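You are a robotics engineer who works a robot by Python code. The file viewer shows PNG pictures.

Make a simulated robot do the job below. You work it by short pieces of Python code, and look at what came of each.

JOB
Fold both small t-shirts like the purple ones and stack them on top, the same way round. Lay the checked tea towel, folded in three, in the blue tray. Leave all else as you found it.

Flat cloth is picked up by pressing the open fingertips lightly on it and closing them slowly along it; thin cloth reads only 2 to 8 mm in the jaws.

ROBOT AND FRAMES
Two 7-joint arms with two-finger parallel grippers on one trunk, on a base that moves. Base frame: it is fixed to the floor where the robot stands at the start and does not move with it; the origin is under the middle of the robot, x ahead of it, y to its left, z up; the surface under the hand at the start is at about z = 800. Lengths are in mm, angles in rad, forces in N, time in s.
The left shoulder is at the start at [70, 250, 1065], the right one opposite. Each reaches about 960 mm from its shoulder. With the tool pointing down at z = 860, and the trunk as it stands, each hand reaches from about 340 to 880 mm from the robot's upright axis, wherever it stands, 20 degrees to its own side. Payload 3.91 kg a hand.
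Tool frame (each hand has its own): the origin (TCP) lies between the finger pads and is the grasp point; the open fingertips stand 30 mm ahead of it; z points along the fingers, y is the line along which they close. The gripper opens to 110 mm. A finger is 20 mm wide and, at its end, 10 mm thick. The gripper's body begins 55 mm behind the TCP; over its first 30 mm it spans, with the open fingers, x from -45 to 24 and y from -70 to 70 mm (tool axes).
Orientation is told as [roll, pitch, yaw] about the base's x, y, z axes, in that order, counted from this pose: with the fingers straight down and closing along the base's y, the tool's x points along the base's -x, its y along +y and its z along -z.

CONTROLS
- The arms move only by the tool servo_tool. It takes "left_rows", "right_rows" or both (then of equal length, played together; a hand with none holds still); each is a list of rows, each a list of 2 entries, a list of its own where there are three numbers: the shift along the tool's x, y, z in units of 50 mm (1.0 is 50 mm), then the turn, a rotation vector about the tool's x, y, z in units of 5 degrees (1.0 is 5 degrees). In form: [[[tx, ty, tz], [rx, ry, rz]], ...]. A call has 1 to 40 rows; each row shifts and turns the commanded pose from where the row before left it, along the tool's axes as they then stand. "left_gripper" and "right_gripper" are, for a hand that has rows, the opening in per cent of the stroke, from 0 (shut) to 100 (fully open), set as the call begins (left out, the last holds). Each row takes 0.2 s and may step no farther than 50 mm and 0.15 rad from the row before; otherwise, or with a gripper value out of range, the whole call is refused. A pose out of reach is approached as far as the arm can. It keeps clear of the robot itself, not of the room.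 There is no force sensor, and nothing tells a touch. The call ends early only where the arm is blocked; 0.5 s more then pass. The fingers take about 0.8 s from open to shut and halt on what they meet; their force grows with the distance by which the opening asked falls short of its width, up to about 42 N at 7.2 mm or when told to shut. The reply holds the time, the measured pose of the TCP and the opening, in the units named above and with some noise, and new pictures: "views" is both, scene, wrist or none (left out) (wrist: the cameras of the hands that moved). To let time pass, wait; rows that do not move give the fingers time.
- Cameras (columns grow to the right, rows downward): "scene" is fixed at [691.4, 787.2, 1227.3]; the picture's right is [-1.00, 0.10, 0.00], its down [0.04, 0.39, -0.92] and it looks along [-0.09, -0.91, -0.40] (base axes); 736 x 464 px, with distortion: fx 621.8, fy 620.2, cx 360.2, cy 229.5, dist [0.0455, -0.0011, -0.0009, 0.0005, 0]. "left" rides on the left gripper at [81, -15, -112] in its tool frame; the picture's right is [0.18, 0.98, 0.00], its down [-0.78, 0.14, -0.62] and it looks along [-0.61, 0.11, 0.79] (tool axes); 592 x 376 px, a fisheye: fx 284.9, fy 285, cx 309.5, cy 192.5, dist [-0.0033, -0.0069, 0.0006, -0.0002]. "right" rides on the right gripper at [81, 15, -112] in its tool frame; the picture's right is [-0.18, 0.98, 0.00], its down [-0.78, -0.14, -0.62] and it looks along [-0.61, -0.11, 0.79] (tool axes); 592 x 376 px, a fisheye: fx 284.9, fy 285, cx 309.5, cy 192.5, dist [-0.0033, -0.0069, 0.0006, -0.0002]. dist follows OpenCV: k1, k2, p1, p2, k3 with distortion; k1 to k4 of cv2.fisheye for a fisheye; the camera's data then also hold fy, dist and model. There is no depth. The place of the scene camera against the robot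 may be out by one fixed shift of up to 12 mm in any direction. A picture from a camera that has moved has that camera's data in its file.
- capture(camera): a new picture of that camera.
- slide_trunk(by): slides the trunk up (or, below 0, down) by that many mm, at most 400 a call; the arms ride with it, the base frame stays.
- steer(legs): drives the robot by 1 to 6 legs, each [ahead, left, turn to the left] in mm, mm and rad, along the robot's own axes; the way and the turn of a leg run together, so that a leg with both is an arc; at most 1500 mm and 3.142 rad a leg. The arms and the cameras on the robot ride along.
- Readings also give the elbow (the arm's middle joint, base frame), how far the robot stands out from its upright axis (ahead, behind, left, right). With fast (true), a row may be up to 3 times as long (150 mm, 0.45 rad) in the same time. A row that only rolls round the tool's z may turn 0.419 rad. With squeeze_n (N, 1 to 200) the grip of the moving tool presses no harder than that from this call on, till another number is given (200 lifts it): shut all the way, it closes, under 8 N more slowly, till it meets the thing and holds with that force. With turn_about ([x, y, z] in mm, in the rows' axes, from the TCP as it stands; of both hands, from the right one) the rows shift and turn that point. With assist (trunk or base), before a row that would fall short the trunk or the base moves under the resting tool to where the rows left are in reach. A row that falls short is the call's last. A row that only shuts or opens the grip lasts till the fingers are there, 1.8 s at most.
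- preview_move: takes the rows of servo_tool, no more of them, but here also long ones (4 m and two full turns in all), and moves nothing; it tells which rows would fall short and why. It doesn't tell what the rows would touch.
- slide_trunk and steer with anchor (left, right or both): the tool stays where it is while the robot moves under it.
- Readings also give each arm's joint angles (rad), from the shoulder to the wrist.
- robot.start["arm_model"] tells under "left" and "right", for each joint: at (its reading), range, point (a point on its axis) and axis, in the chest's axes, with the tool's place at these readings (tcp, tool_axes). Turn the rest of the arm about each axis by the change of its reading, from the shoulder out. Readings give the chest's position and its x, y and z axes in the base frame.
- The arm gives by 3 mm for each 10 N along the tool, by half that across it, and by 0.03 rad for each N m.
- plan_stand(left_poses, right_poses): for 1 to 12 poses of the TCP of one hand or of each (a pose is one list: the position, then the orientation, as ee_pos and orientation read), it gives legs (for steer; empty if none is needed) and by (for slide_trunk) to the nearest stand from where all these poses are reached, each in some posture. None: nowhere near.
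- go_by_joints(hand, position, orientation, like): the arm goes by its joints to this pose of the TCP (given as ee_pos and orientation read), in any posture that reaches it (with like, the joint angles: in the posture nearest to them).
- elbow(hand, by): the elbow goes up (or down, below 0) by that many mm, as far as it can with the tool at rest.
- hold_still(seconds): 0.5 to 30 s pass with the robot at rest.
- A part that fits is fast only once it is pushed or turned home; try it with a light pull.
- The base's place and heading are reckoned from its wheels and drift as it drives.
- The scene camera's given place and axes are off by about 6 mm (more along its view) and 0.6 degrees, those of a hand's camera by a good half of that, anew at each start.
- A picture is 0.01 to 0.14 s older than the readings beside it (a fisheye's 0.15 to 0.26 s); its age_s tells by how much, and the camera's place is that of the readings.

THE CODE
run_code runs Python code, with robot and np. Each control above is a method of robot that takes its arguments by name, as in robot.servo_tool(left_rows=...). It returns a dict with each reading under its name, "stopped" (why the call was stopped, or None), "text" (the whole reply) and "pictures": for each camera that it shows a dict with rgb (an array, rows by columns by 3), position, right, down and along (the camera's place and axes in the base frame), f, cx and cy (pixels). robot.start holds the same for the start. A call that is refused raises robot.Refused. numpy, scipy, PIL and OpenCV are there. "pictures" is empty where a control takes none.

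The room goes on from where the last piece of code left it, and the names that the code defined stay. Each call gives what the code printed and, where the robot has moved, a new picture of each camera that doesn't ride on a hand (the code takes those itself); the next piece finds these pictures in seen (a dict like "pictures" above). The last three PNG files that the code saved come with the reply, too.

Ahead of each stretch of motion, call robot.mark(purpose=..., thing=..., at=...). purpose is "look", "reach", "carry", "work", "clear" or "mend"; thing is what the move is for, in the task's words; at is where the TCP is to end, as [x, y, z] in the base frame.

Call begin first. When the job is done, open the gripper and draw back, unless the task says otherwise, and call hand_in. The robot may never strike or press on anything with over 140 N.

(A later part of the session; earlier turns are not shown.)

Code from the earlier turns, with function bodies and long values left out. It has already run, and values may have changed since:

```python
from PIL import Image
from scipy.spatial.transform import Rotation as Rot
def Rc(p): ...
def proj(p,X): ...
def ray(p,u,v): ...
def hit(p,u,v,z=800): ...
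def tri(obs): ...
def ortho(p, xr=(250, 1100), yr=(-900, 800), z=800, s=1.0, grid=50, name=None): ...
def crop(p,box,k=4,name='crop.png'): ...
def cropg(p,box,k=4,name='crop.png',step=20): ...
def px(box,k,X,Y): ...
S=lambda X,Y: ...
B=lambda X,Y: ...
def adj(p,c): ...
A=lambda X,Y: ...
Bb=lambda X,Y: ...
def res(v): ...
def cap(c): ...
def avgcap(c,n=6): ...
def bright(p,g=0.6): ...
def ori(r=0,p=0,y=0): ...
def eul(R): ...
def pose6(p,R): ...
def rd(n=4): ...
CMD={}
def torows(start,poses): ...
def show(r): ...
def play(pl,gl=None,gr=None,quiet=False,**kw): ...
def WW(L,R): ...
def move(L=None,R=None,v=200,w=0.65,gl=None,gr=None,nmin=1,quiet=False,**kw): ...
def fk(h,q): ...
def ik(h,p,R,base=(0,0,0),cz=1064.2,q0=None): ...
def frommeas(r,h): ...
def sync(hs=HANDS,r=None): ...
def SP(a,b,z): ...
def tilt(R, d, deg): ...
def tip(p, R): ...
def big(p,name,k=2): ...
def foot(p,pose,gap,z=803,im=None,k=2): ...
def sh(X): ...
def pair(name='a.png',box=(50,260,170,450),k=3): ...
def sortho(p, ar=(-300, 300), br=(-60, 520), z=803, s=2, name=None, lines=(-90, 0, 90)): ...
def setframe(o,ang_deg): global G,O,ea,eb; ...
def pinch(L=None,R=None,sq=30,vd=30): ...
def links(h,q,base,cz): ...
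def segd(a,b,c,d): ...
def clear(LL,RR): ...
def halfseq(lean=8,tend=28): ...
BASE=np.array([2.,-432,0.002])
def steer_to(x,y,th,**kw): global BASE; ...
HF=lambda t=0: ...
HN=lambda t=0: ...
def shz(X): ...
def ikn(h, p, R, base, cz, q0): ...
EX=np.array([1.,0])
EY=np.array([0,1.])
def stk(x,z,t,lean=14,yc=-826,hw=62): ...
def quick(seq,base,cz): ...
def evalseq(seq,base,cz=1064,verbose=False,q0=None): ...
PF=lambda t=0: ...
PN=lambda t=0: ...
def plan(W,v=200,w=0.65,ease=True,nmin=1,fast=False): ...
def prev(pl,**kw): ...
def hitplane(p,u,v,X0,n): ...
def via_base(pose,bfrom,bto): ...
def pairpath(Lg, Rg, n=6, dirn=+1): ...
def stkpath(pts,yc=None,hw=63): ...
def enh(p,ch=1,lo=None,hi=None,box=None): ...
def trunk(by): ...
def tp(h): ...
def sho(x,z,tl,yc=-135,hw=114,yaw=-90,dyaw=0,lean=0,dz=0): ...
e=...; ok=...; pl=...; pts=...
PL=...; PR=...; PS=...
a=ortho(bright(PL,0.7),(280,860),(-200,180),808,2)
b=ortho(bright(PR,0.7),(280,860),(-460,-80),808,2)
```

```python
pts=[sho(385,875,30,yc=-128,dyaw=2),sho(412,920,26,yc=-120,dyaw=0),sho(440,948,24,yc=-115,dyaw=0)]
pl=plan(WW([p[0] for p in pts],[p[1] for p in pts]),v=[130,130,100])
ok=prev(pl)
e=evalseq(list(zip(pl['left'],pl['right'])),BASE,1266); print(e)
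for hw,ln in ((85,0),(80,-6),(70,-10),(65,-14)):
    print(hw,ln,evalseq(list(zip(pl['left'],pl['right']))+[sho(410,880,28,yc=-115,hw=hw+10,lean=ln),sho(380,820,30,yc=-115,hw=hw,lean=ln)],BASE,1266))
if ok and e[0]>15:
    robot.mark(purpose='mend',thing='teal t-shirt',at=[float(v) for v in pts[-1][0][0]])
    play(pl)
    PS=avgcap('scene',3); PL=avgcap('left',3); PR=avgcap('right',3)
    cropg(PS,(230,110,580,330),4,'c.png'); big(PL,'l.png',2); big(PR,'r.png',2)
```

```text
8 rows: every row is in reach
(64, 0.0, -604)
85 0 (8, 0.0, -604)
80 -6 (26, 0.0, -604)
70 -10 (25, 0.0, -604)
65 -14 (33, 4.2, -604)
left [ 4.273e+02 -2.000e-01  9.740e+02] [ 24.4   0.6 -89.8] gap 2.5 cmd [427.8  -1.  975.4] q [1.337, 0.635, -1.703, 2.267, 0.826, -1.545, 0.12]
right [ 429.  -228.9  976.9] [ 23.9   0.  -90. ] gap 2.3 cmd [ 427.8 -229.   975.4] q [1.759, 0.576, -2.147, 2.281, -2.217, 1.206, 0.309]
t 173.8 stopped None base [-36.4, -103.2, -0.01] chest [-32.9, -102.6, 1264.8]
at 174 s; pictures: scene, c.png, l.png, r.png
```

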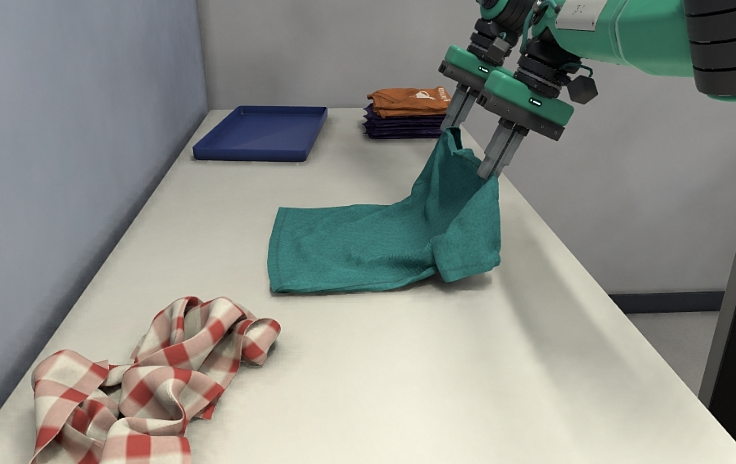

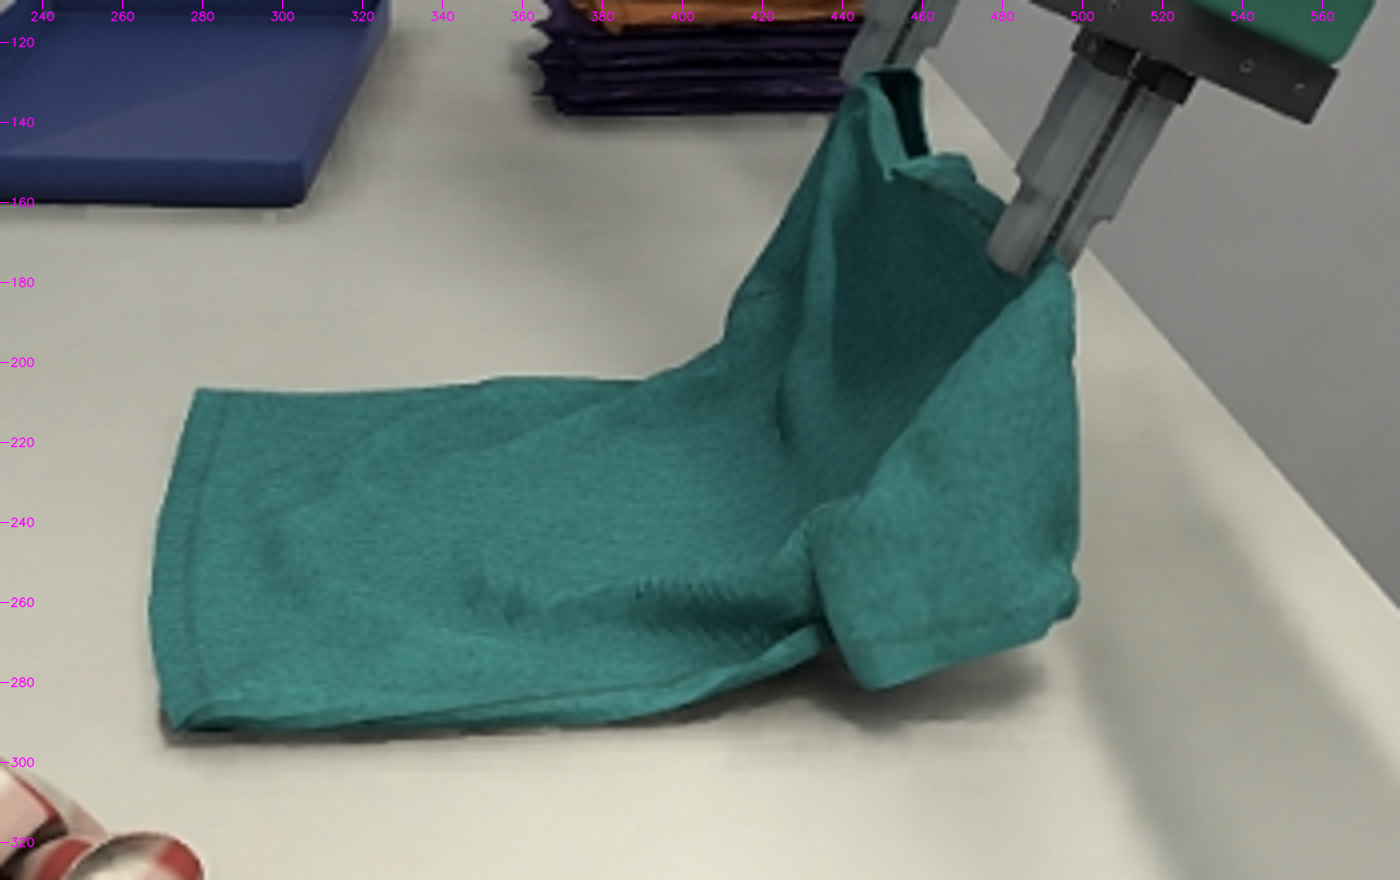

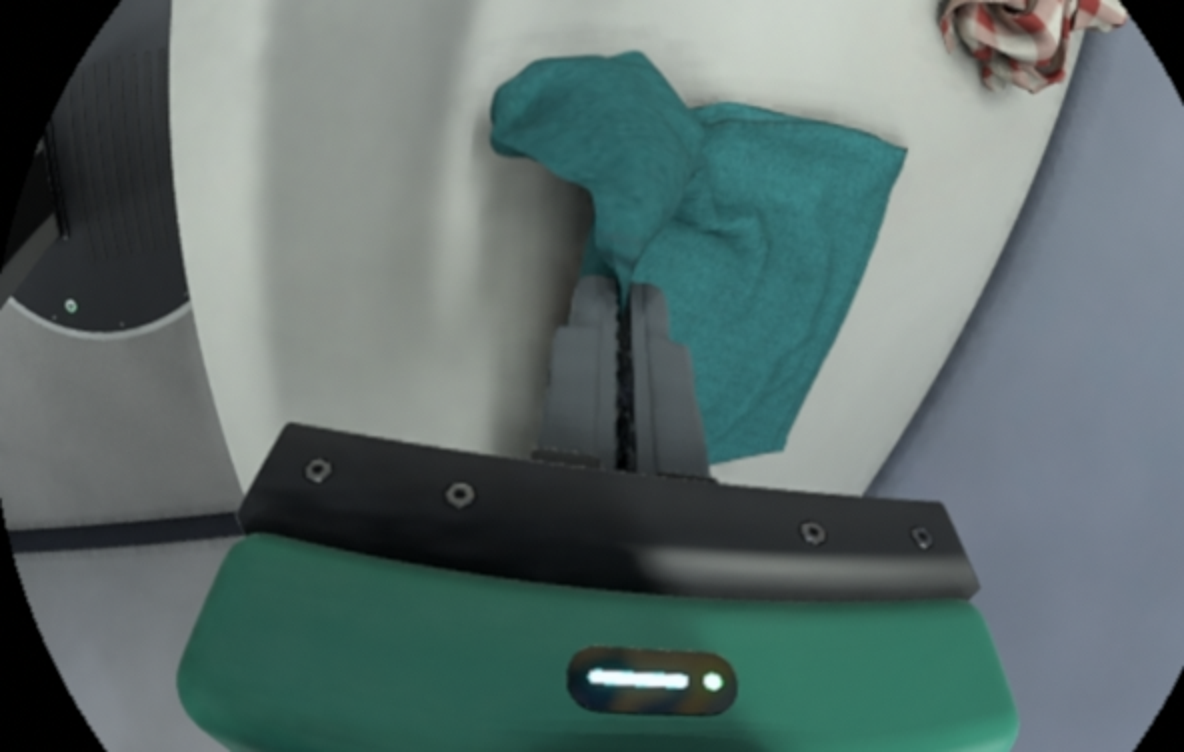

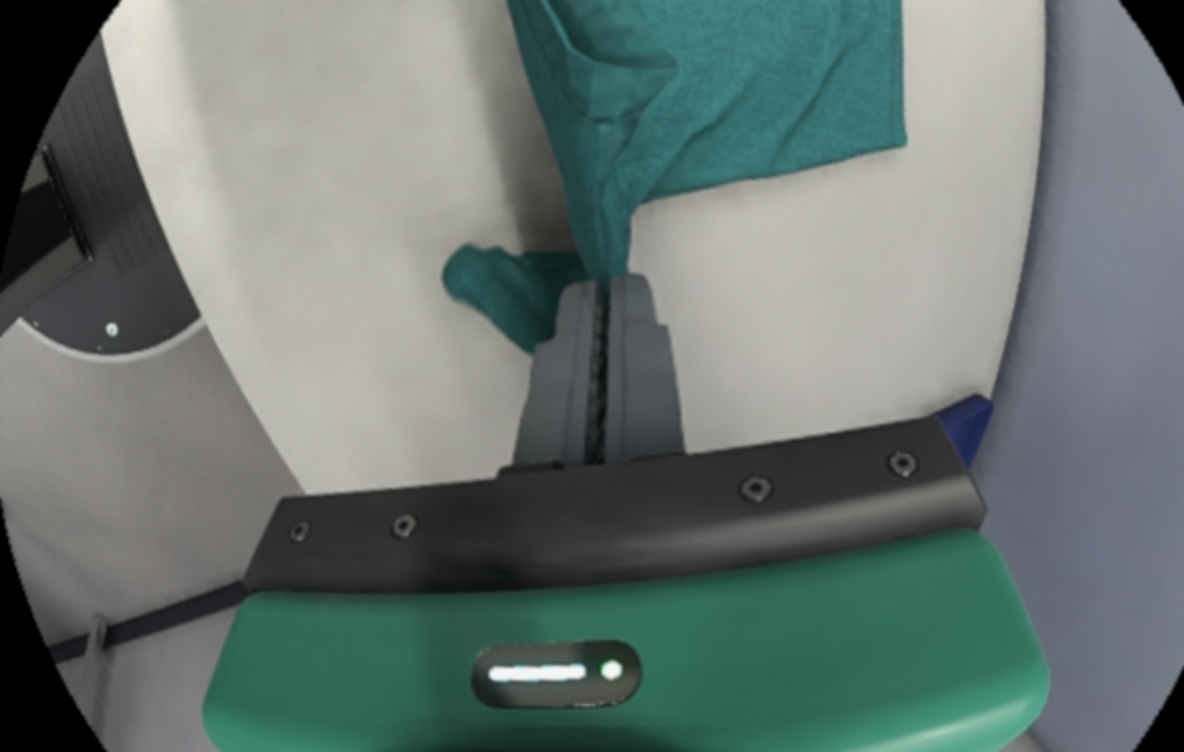

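```python
print(tri([(PS,497,263),(PL,248,72)]),tri([(PS,447,281),(PL,319,26)]),tri([(PS,433,243),(PL,351,64)]))
print([hit(PR,226,135,z).round() for z in (820,830,840)])
ortho(bright(PS,0.7),(280,860),(-460,180),805,1.5,name='o.png')
```

```text
(array([426.04059661,  19.57631382, 826.09750975]), [6.778386268802297, 6.7783658275869545]) (array([499.290426  ,  63.36658467, 819.37615074]), [2.387056914809832, 2.3873652314485114]) (array([515.05945138,  37.11883119, 864.21277242]), [2.9604900072415594, 2.960705495992511])
[array([ 404., -249.,  820.]), array([ 403., -245.,  830.]), array([ 403., -241.,  840.])]
at 174 s; pictures: o.png
```

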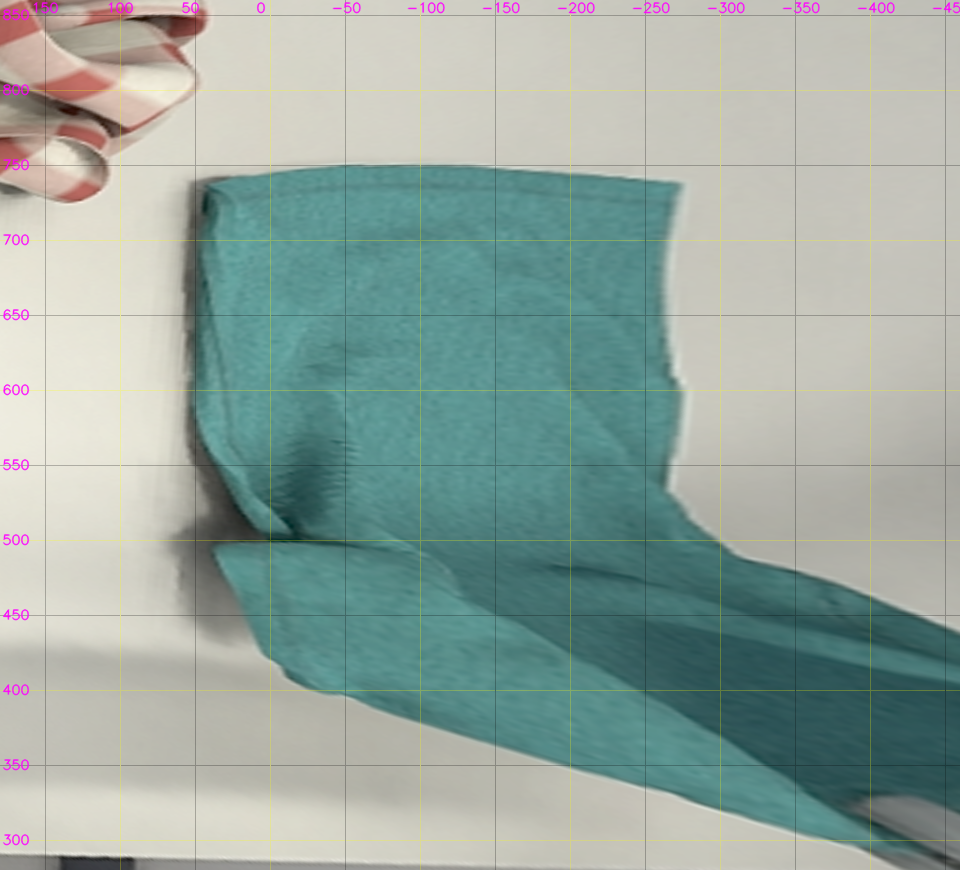

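```python
def shp(x,y,z,tl,yaw=-90,lean=0):
    R_=tilt(ori(0,0,yaw),EX,tl); R_=Rot.from_euler('x',lean,degrees=True).as_matrix()@R_
    return tip([x,y,z],R_)
Lp=[shp(438,36,938,24),shp(428,8,912,25),shp(405,-38,872,27),shp(375,-78,832,29),shp(360,-88,816,30)]
Rp=[shp(440,-190,950,24),shp(438,-200,950,24,lean=2),shp(434,-220,950,24,lean=6),shp(430,-242,948,24,lean=8),shp(428,-248,946,24,lean=8)]
print([round(np.linalg.norm(a[0]+30*a[1][:,2]-b[0]-30*b[1][:,2])) for a,b in zip(Lp,Rp)])
pl=plan(WW(Lp,Rp),v=[90,110,130,130,80])
ok=prev(pl)
e=evalseq(list(zip(pl['left'],pl['right'])),BASE,1266); print(e)
if ok and e[0]>12:
    robot.mark(purpose='mend',thing='teal t-shirt',at=[float(v) for v in Lp[-1][0]])
    play(pl)
    PS=avgcap('scene',3); PL=avgcap('left',3); PR=avgcap('right',3)
    cropg(PS,(230,110,580,330),4,'c.png'); big(PL,'l.png',2); big(PR,'r.png',2)
```

```text
[226, 212, 200, 208, 217]
12 rows: every row is in reach
(56, 0.0, -643)
left [346.3 -86.9 838.8] [ 30.    0.7 -89.7] gap 2.5 cmd [345. -88. 842.] q [1.04, 0.333, -1.915, 2.121, 0.38, -1.646, 0.379]
right [ 418.5 -250.8  975.1] [ 23.9   7.9 -90.1] gap 2.3 cmd [ 415.8 -251.8  973.1] q [1.733, 0.733, -2.159, 2.342, -2.318, 1.084, 0.297]
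t 178.5 stopped None base [-36.4, -103.2, -0.01] chest [-33.2, -101.7, 1265.6]
at 179 s; pictures: scene, c.png, l.png, r.png
```

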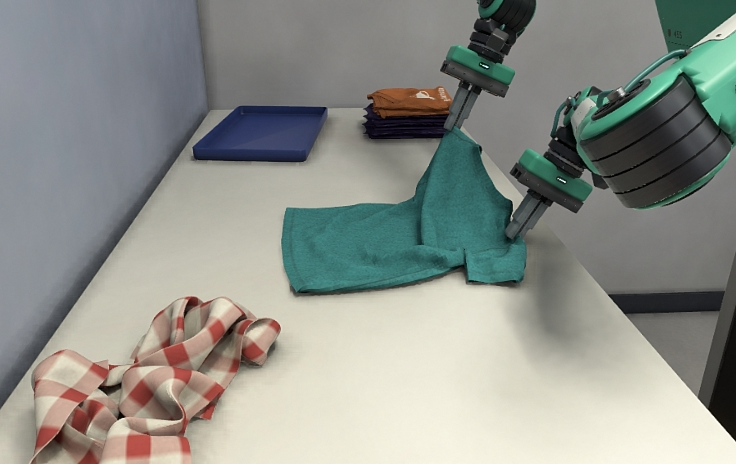

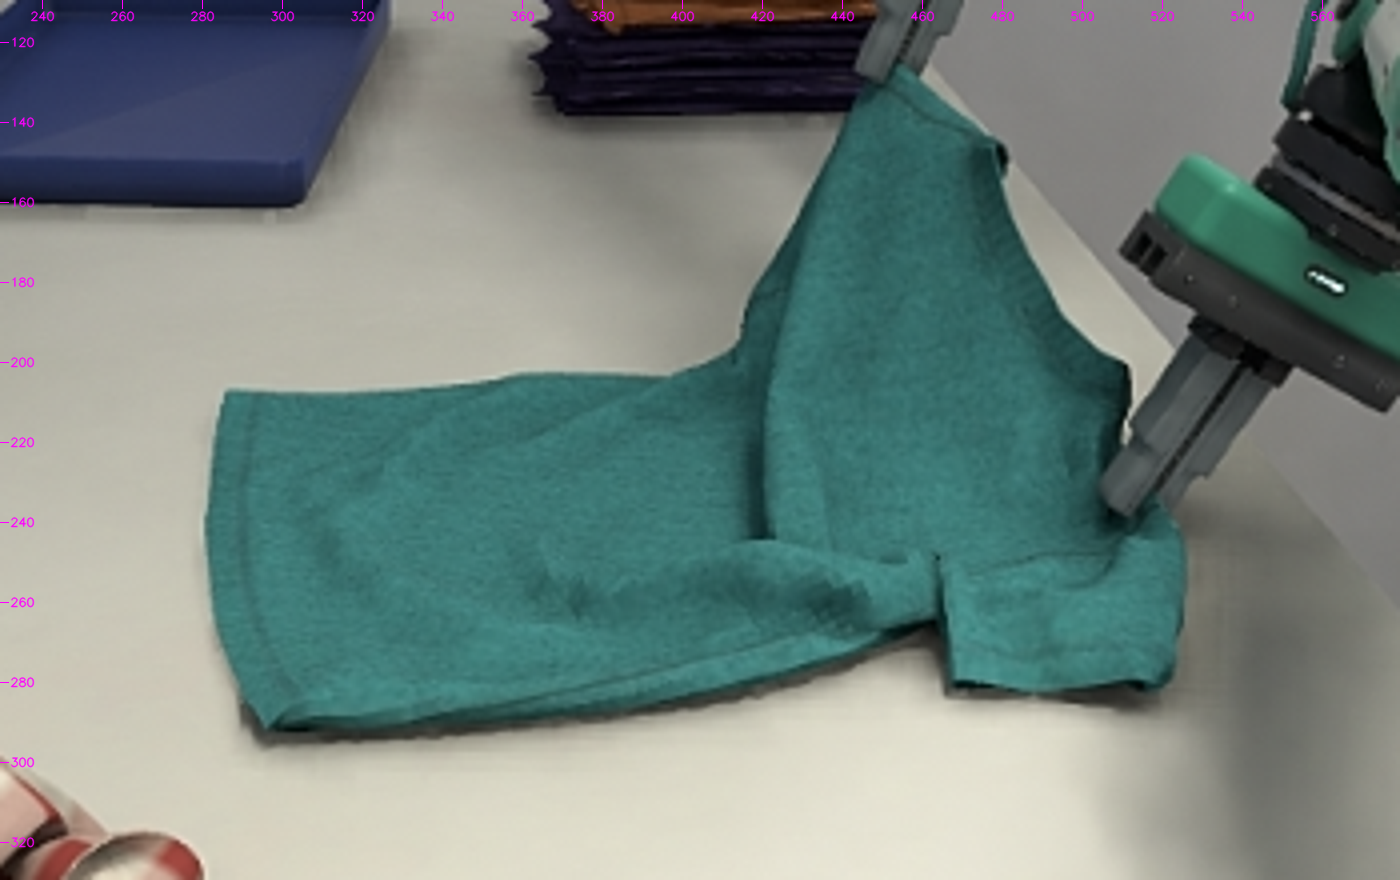

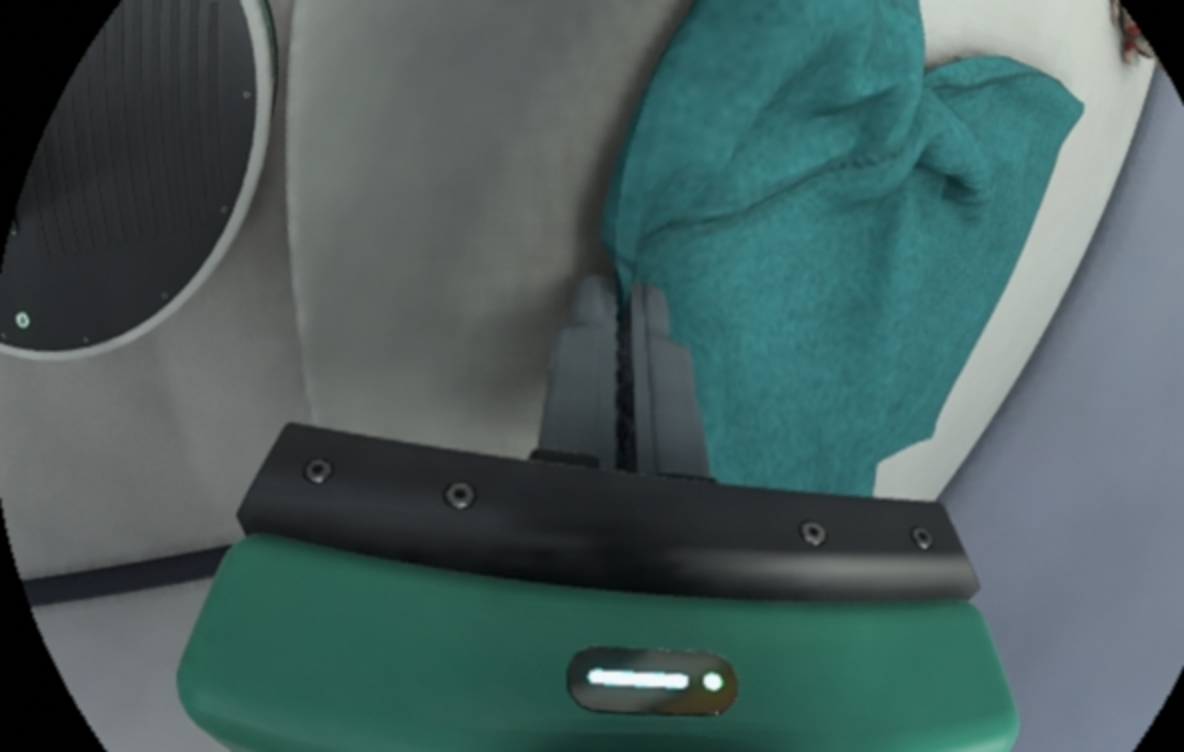

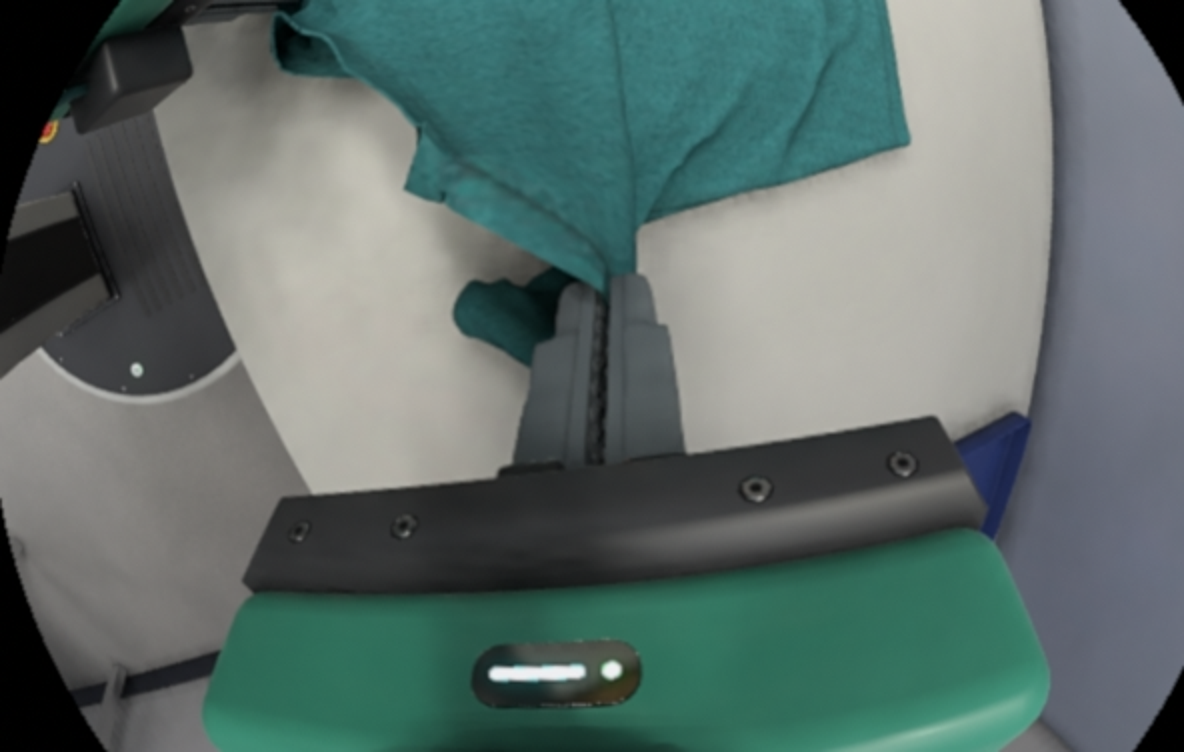

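```python
print([hit(PS,u,v,803).round() for u,v in ((467,283),(521,283),(494,283),(465,262))])
c=hit(PS,494,283,803); print(c)
robot.mark(purpose='clear',thing='teal t-shirt',at=[340,-88,880])
move(L=[(None,None)],gl=22,nmin=2,quiet=True)
Lp=[shp(344,-86,838,28),tip([350,-60,875],tilt(ori(0,0,-68),EX,18)),tip([c[0]-15,c[1]-35,880],tilt(ori(0,0,-20),EX,5)),tip([c[0],c[1]-24,862],ori(0,0,0))]
pl=plan(WW(Lp,None),v=[90,200,200,120],w=0.75)
ok=prev(pl)
e=evalseq([(l,CMD['right']) for l in pl['left']],BASE,1266); print(e)
if ok and e[0]>12:
    robot.mark(purpose='reach',thing='teal t-shirt sleeve',at=[float(v) for v in Lp[-1][0]])
    pl1={'left':pl['left'][:3]}; pl2={'left':pl['left'][3:]}
    play(pl,gl=26)
    PS=avgcap('scene',3); PL=avgcap('left',3); PR=avgcap('right',3)
    cropg(PS,(230,110,580,330),4,'c.png'); big(PL,'l.png',2); ortho(bright(PL,0.7),(280,600),(-160,160),805,3,name='o.png')
```

```text
[array([467.,  39., 803.]), array([391.,  47., 803.]), array([429.,  43., 803.]), array([453., -25., 803.])]
[429.00612453  43.01717487 803.        ]
14 rows: every row is in reach
(78, 0.0, -643)
left [429.9  21.8 891.2] [0.6 0.1 0.5] gap 26.3 cmd [429.  19. 892.] q [0.848, 0.627, -1.234, 1.998, 0.993, -1.693, 1.255]
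right [ 417.4 -250.7  975.5] [ 23.9   7.8 -90. ] gap 2.3 cmd [ 415.8 -251.8  973.1] q [1.733, 0.733, -2.159, 2.342, -2.32, 1.084, 0.298]
t 182.9 stopped None base [-36.4, -103.2, -0.01] chest [-32.1, -101.8, 1266.7]
at 183 s; pictures: scene, c.png, l.png, o.png
```

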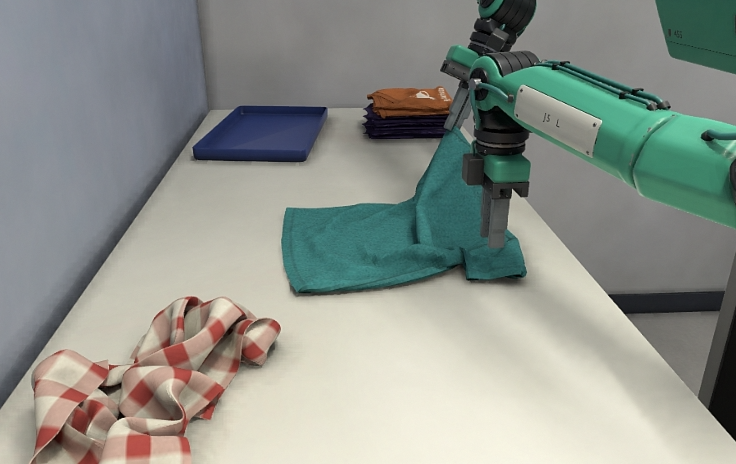

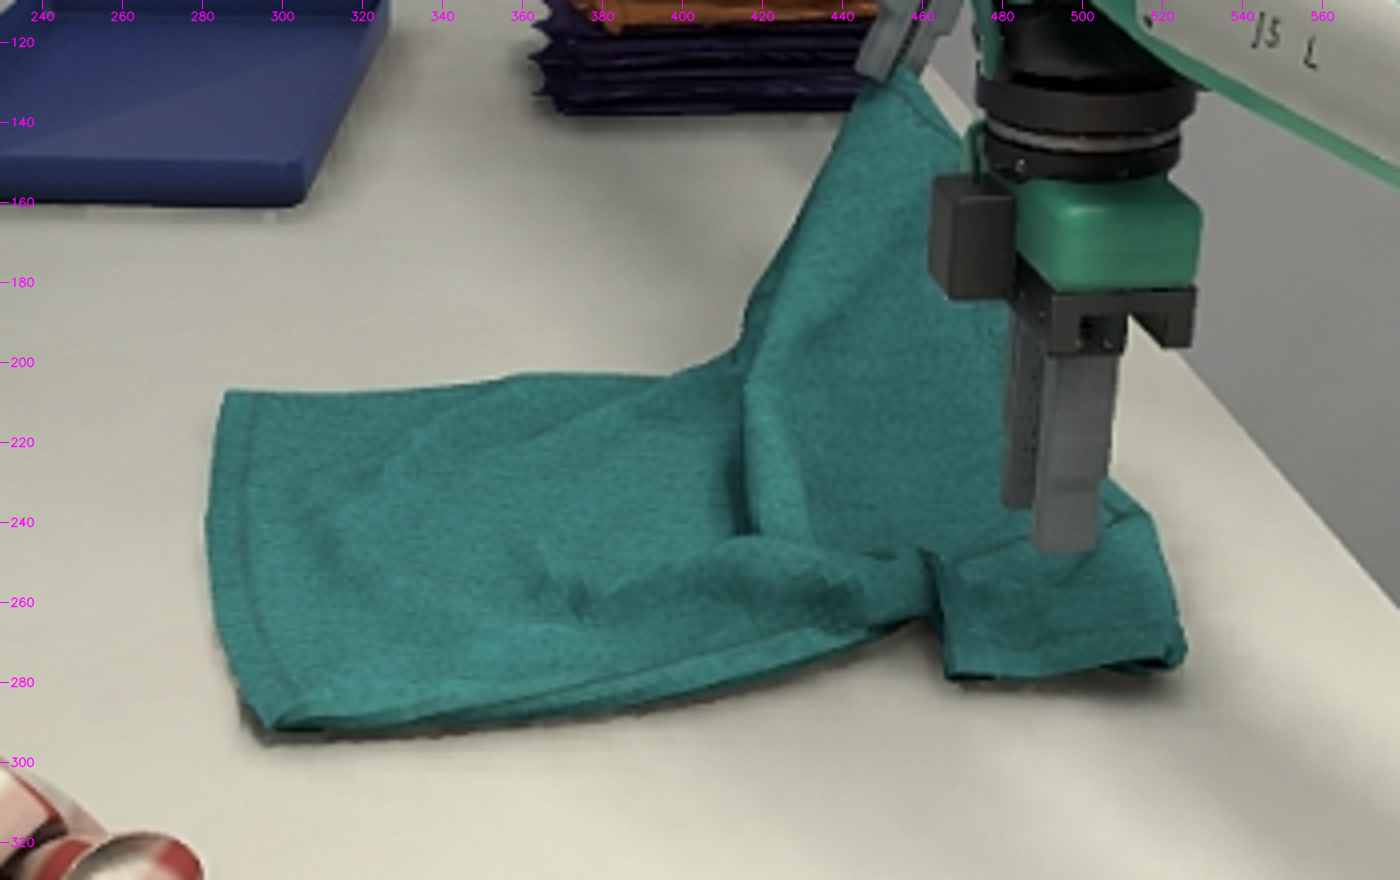

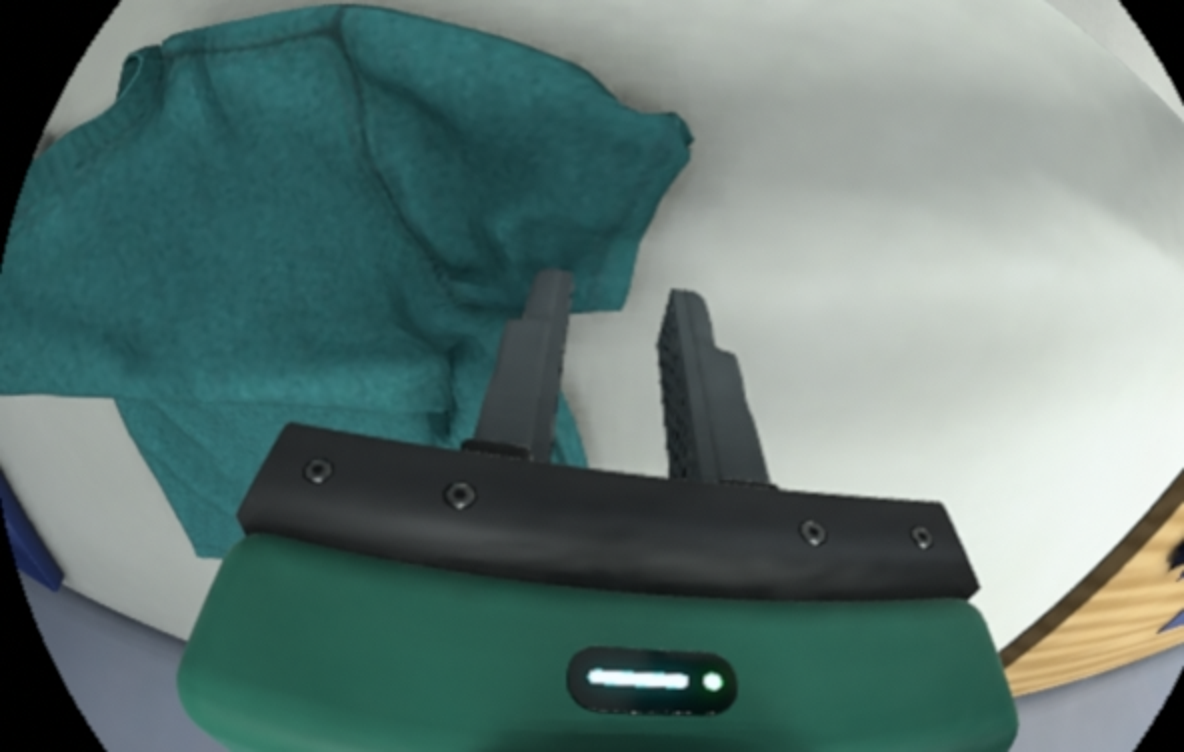

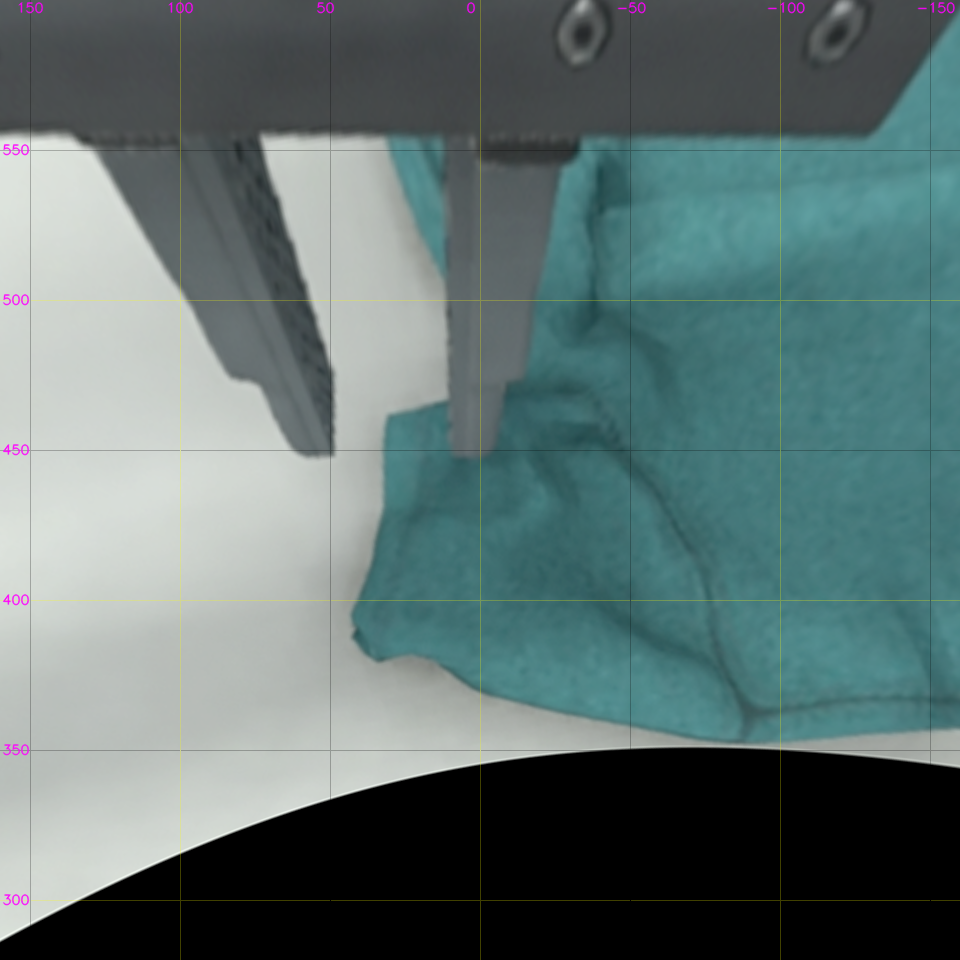

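```python
Rg=ori(0,0,-8)
robot.mark(purpose='reach',thing='teal t-shirt sleeve',at=[417,10,830])
move(L=[tip([417,9.5,812],Rg)],v=110,gl=34,quiet=True)
MK=dict(purpose='work',thing='teal t-shirt sleeve',at=[417,10,830])
pinch(L=tip([417,9.5,799.8],Rg),sq=35)
PS=avgcap('scene',2); PL=avgcap('left',2)
cropg(PS,(230,110,580,330),4,'c.png'); big(PL,'l.png',2)
```

```text
touch z [(833.8, np.float64(829.8)), (975.5, np.float64(973.1))]
left [415.2  12.1 833.8] [ 0.5 -0.1 -7.7] gap 3.5 cmd [417.    9.5 829.8] q [0.787, 0.606, -1.311, 1.937, 0.899, -1.592, 1.115]
right [ 417.3 -250.4  975.2] [ 23.9   7.8 -90. ] gap 2.3 cmd [ 415.8 -251.8  973.1] q [1.731, 0.731, -2.159, 2.34, -2.318, 1.082, 0.297]
t 186.7 stopped None base [-36.4, -103.2, -0.01] chest [-34.0, -102.6, 1266.6]
at 187 s; pictures: scene, c.png, l.png
```

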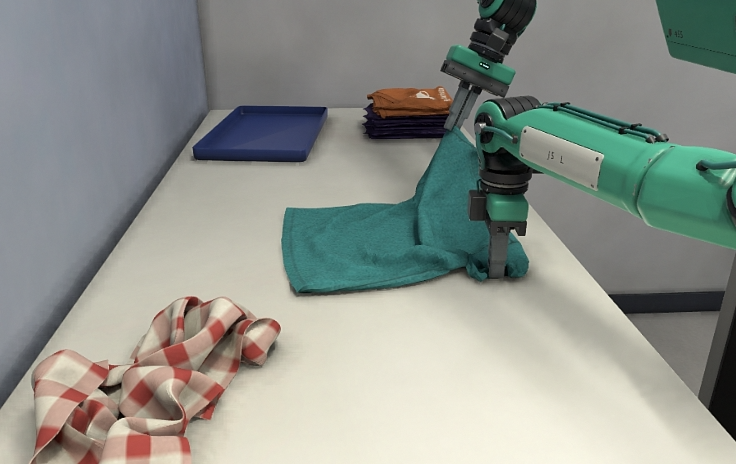

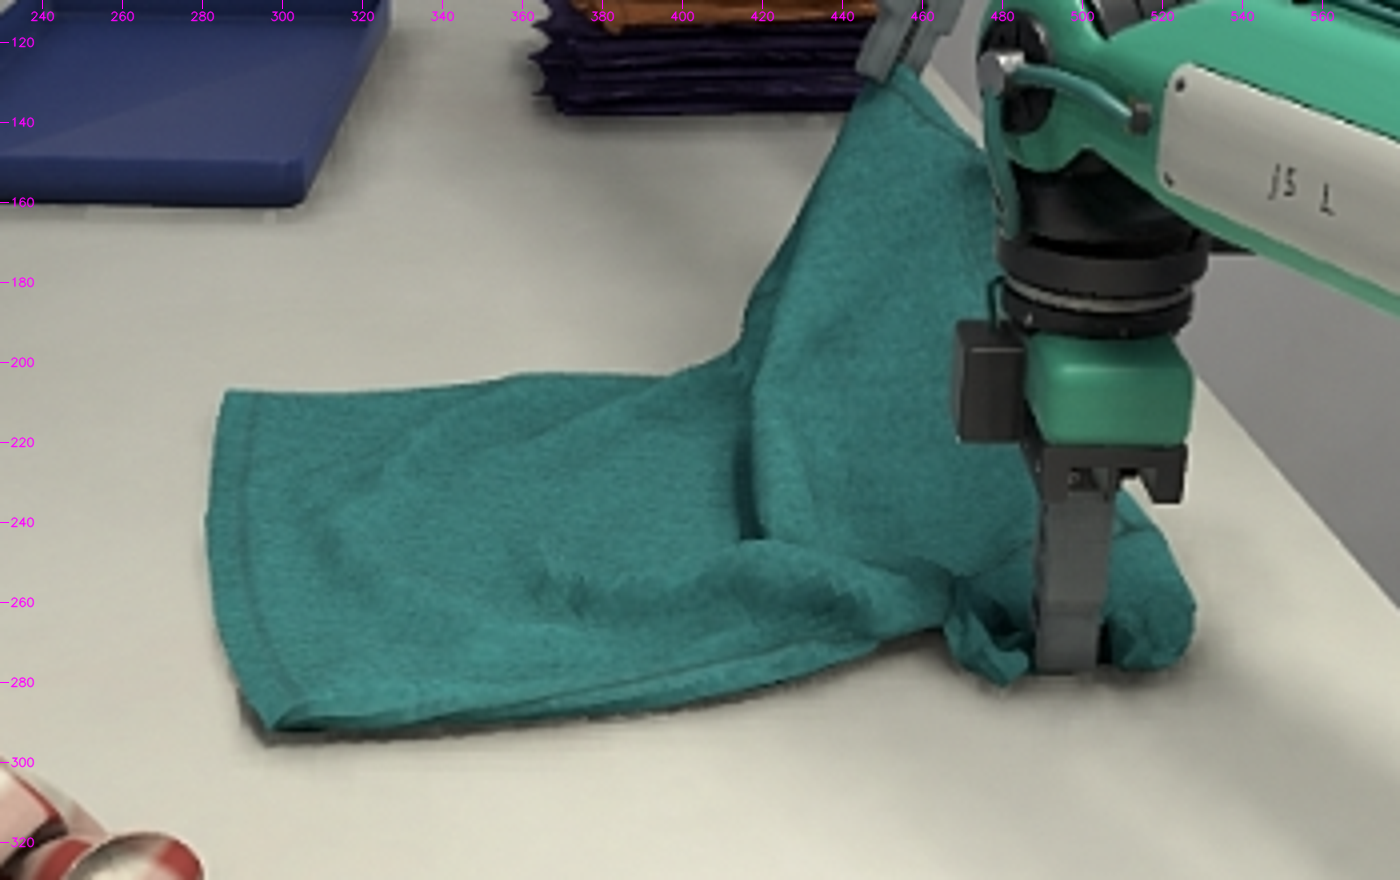

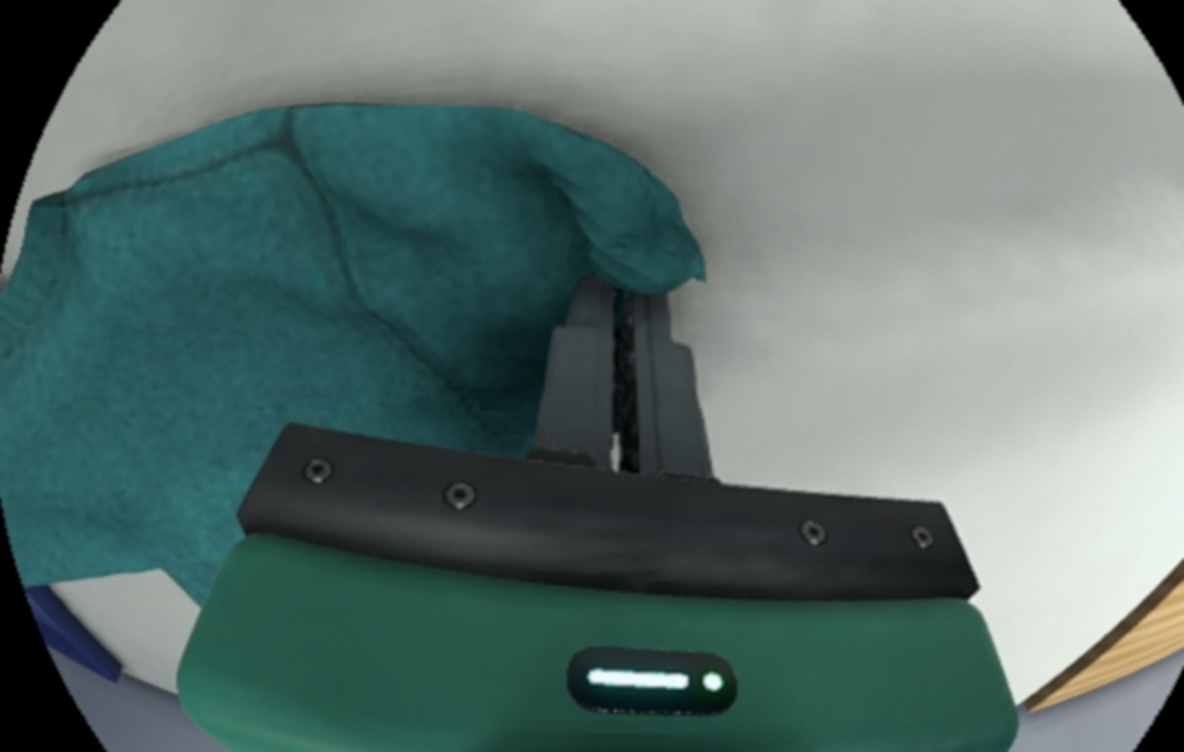

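```python
Lt=lambda x,y,z,tl,yaw=-8: tip([x,y,z],tilt(ori(0,0,yaw),-EY,tl))
Lp=[Lt(418,4,822,8),Lt(422,30,826,14),Lt(428,80,826,18),Lt(434,135,822,20),Lt(437,156,815,20)]
Rp=[shp(430,-292,940,24,lean=4),shp(420,-264,912,25,lean=0),shp(398,-218,872,27,lean=-3),shp(368,-178,832,29,lean=-3),shp(354,-168,817,30,lean=-2)]
print([round(np.linalg.norm(a[0]+30*a[1][:,2]-b[0]-30*b[1][:,2])) for a,b in zip(Lp,Rp)])
pl=plan(WW(Lp,Rp),v=[90,110,130,130,80])
ok=prev(pl)
e=evalseq(list(zip(pl['left'],pl['right'])),BASE,1266); print(e)
if ok and e[0]>12:
    robot.mark(purpose='mend',thing='teal t-shirt',at=[float(v) for v in Rp[-1][0]])
    play(pl)
    PS=avgcap('scene',3); PL=avgcap('left',3); PR=avgcap('right',3)
    cropg(PS,(230,130,600,350),4,'c.png'); ortho(bright(PS,0.7),(260,860),(-420,220),805,1.8,name='o.png'); big(PR,'r.png',2)
```

```text
[319, 306, 303, 320, 334]
12 rows: every row is in reach
(145, 0.0, -665)
left [436.6 168.4 843.4] [-19.4  -2.8  -7. ] gap 3.4 cmd [437.  166.3 843.2] q [0.649, 1.049, -1.096, 1.927, 1.293, -1.145, 0.62]
right [ 339.9 -166.7  845. ] [ 29.9  -2.  -90.1] gap 2.3 cmd [ 339.  -167.1  843. ] q [1.318, 0.307, -2.208, 2.208, -2.663, 1.513, 0.623]
t 190.1 stopped None base [-36.4, -103.2, -0.01] chest [-32.1, -99.6, 1267.1]
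at 190 s; pictures: scene, c.png, o.png, r.png
```

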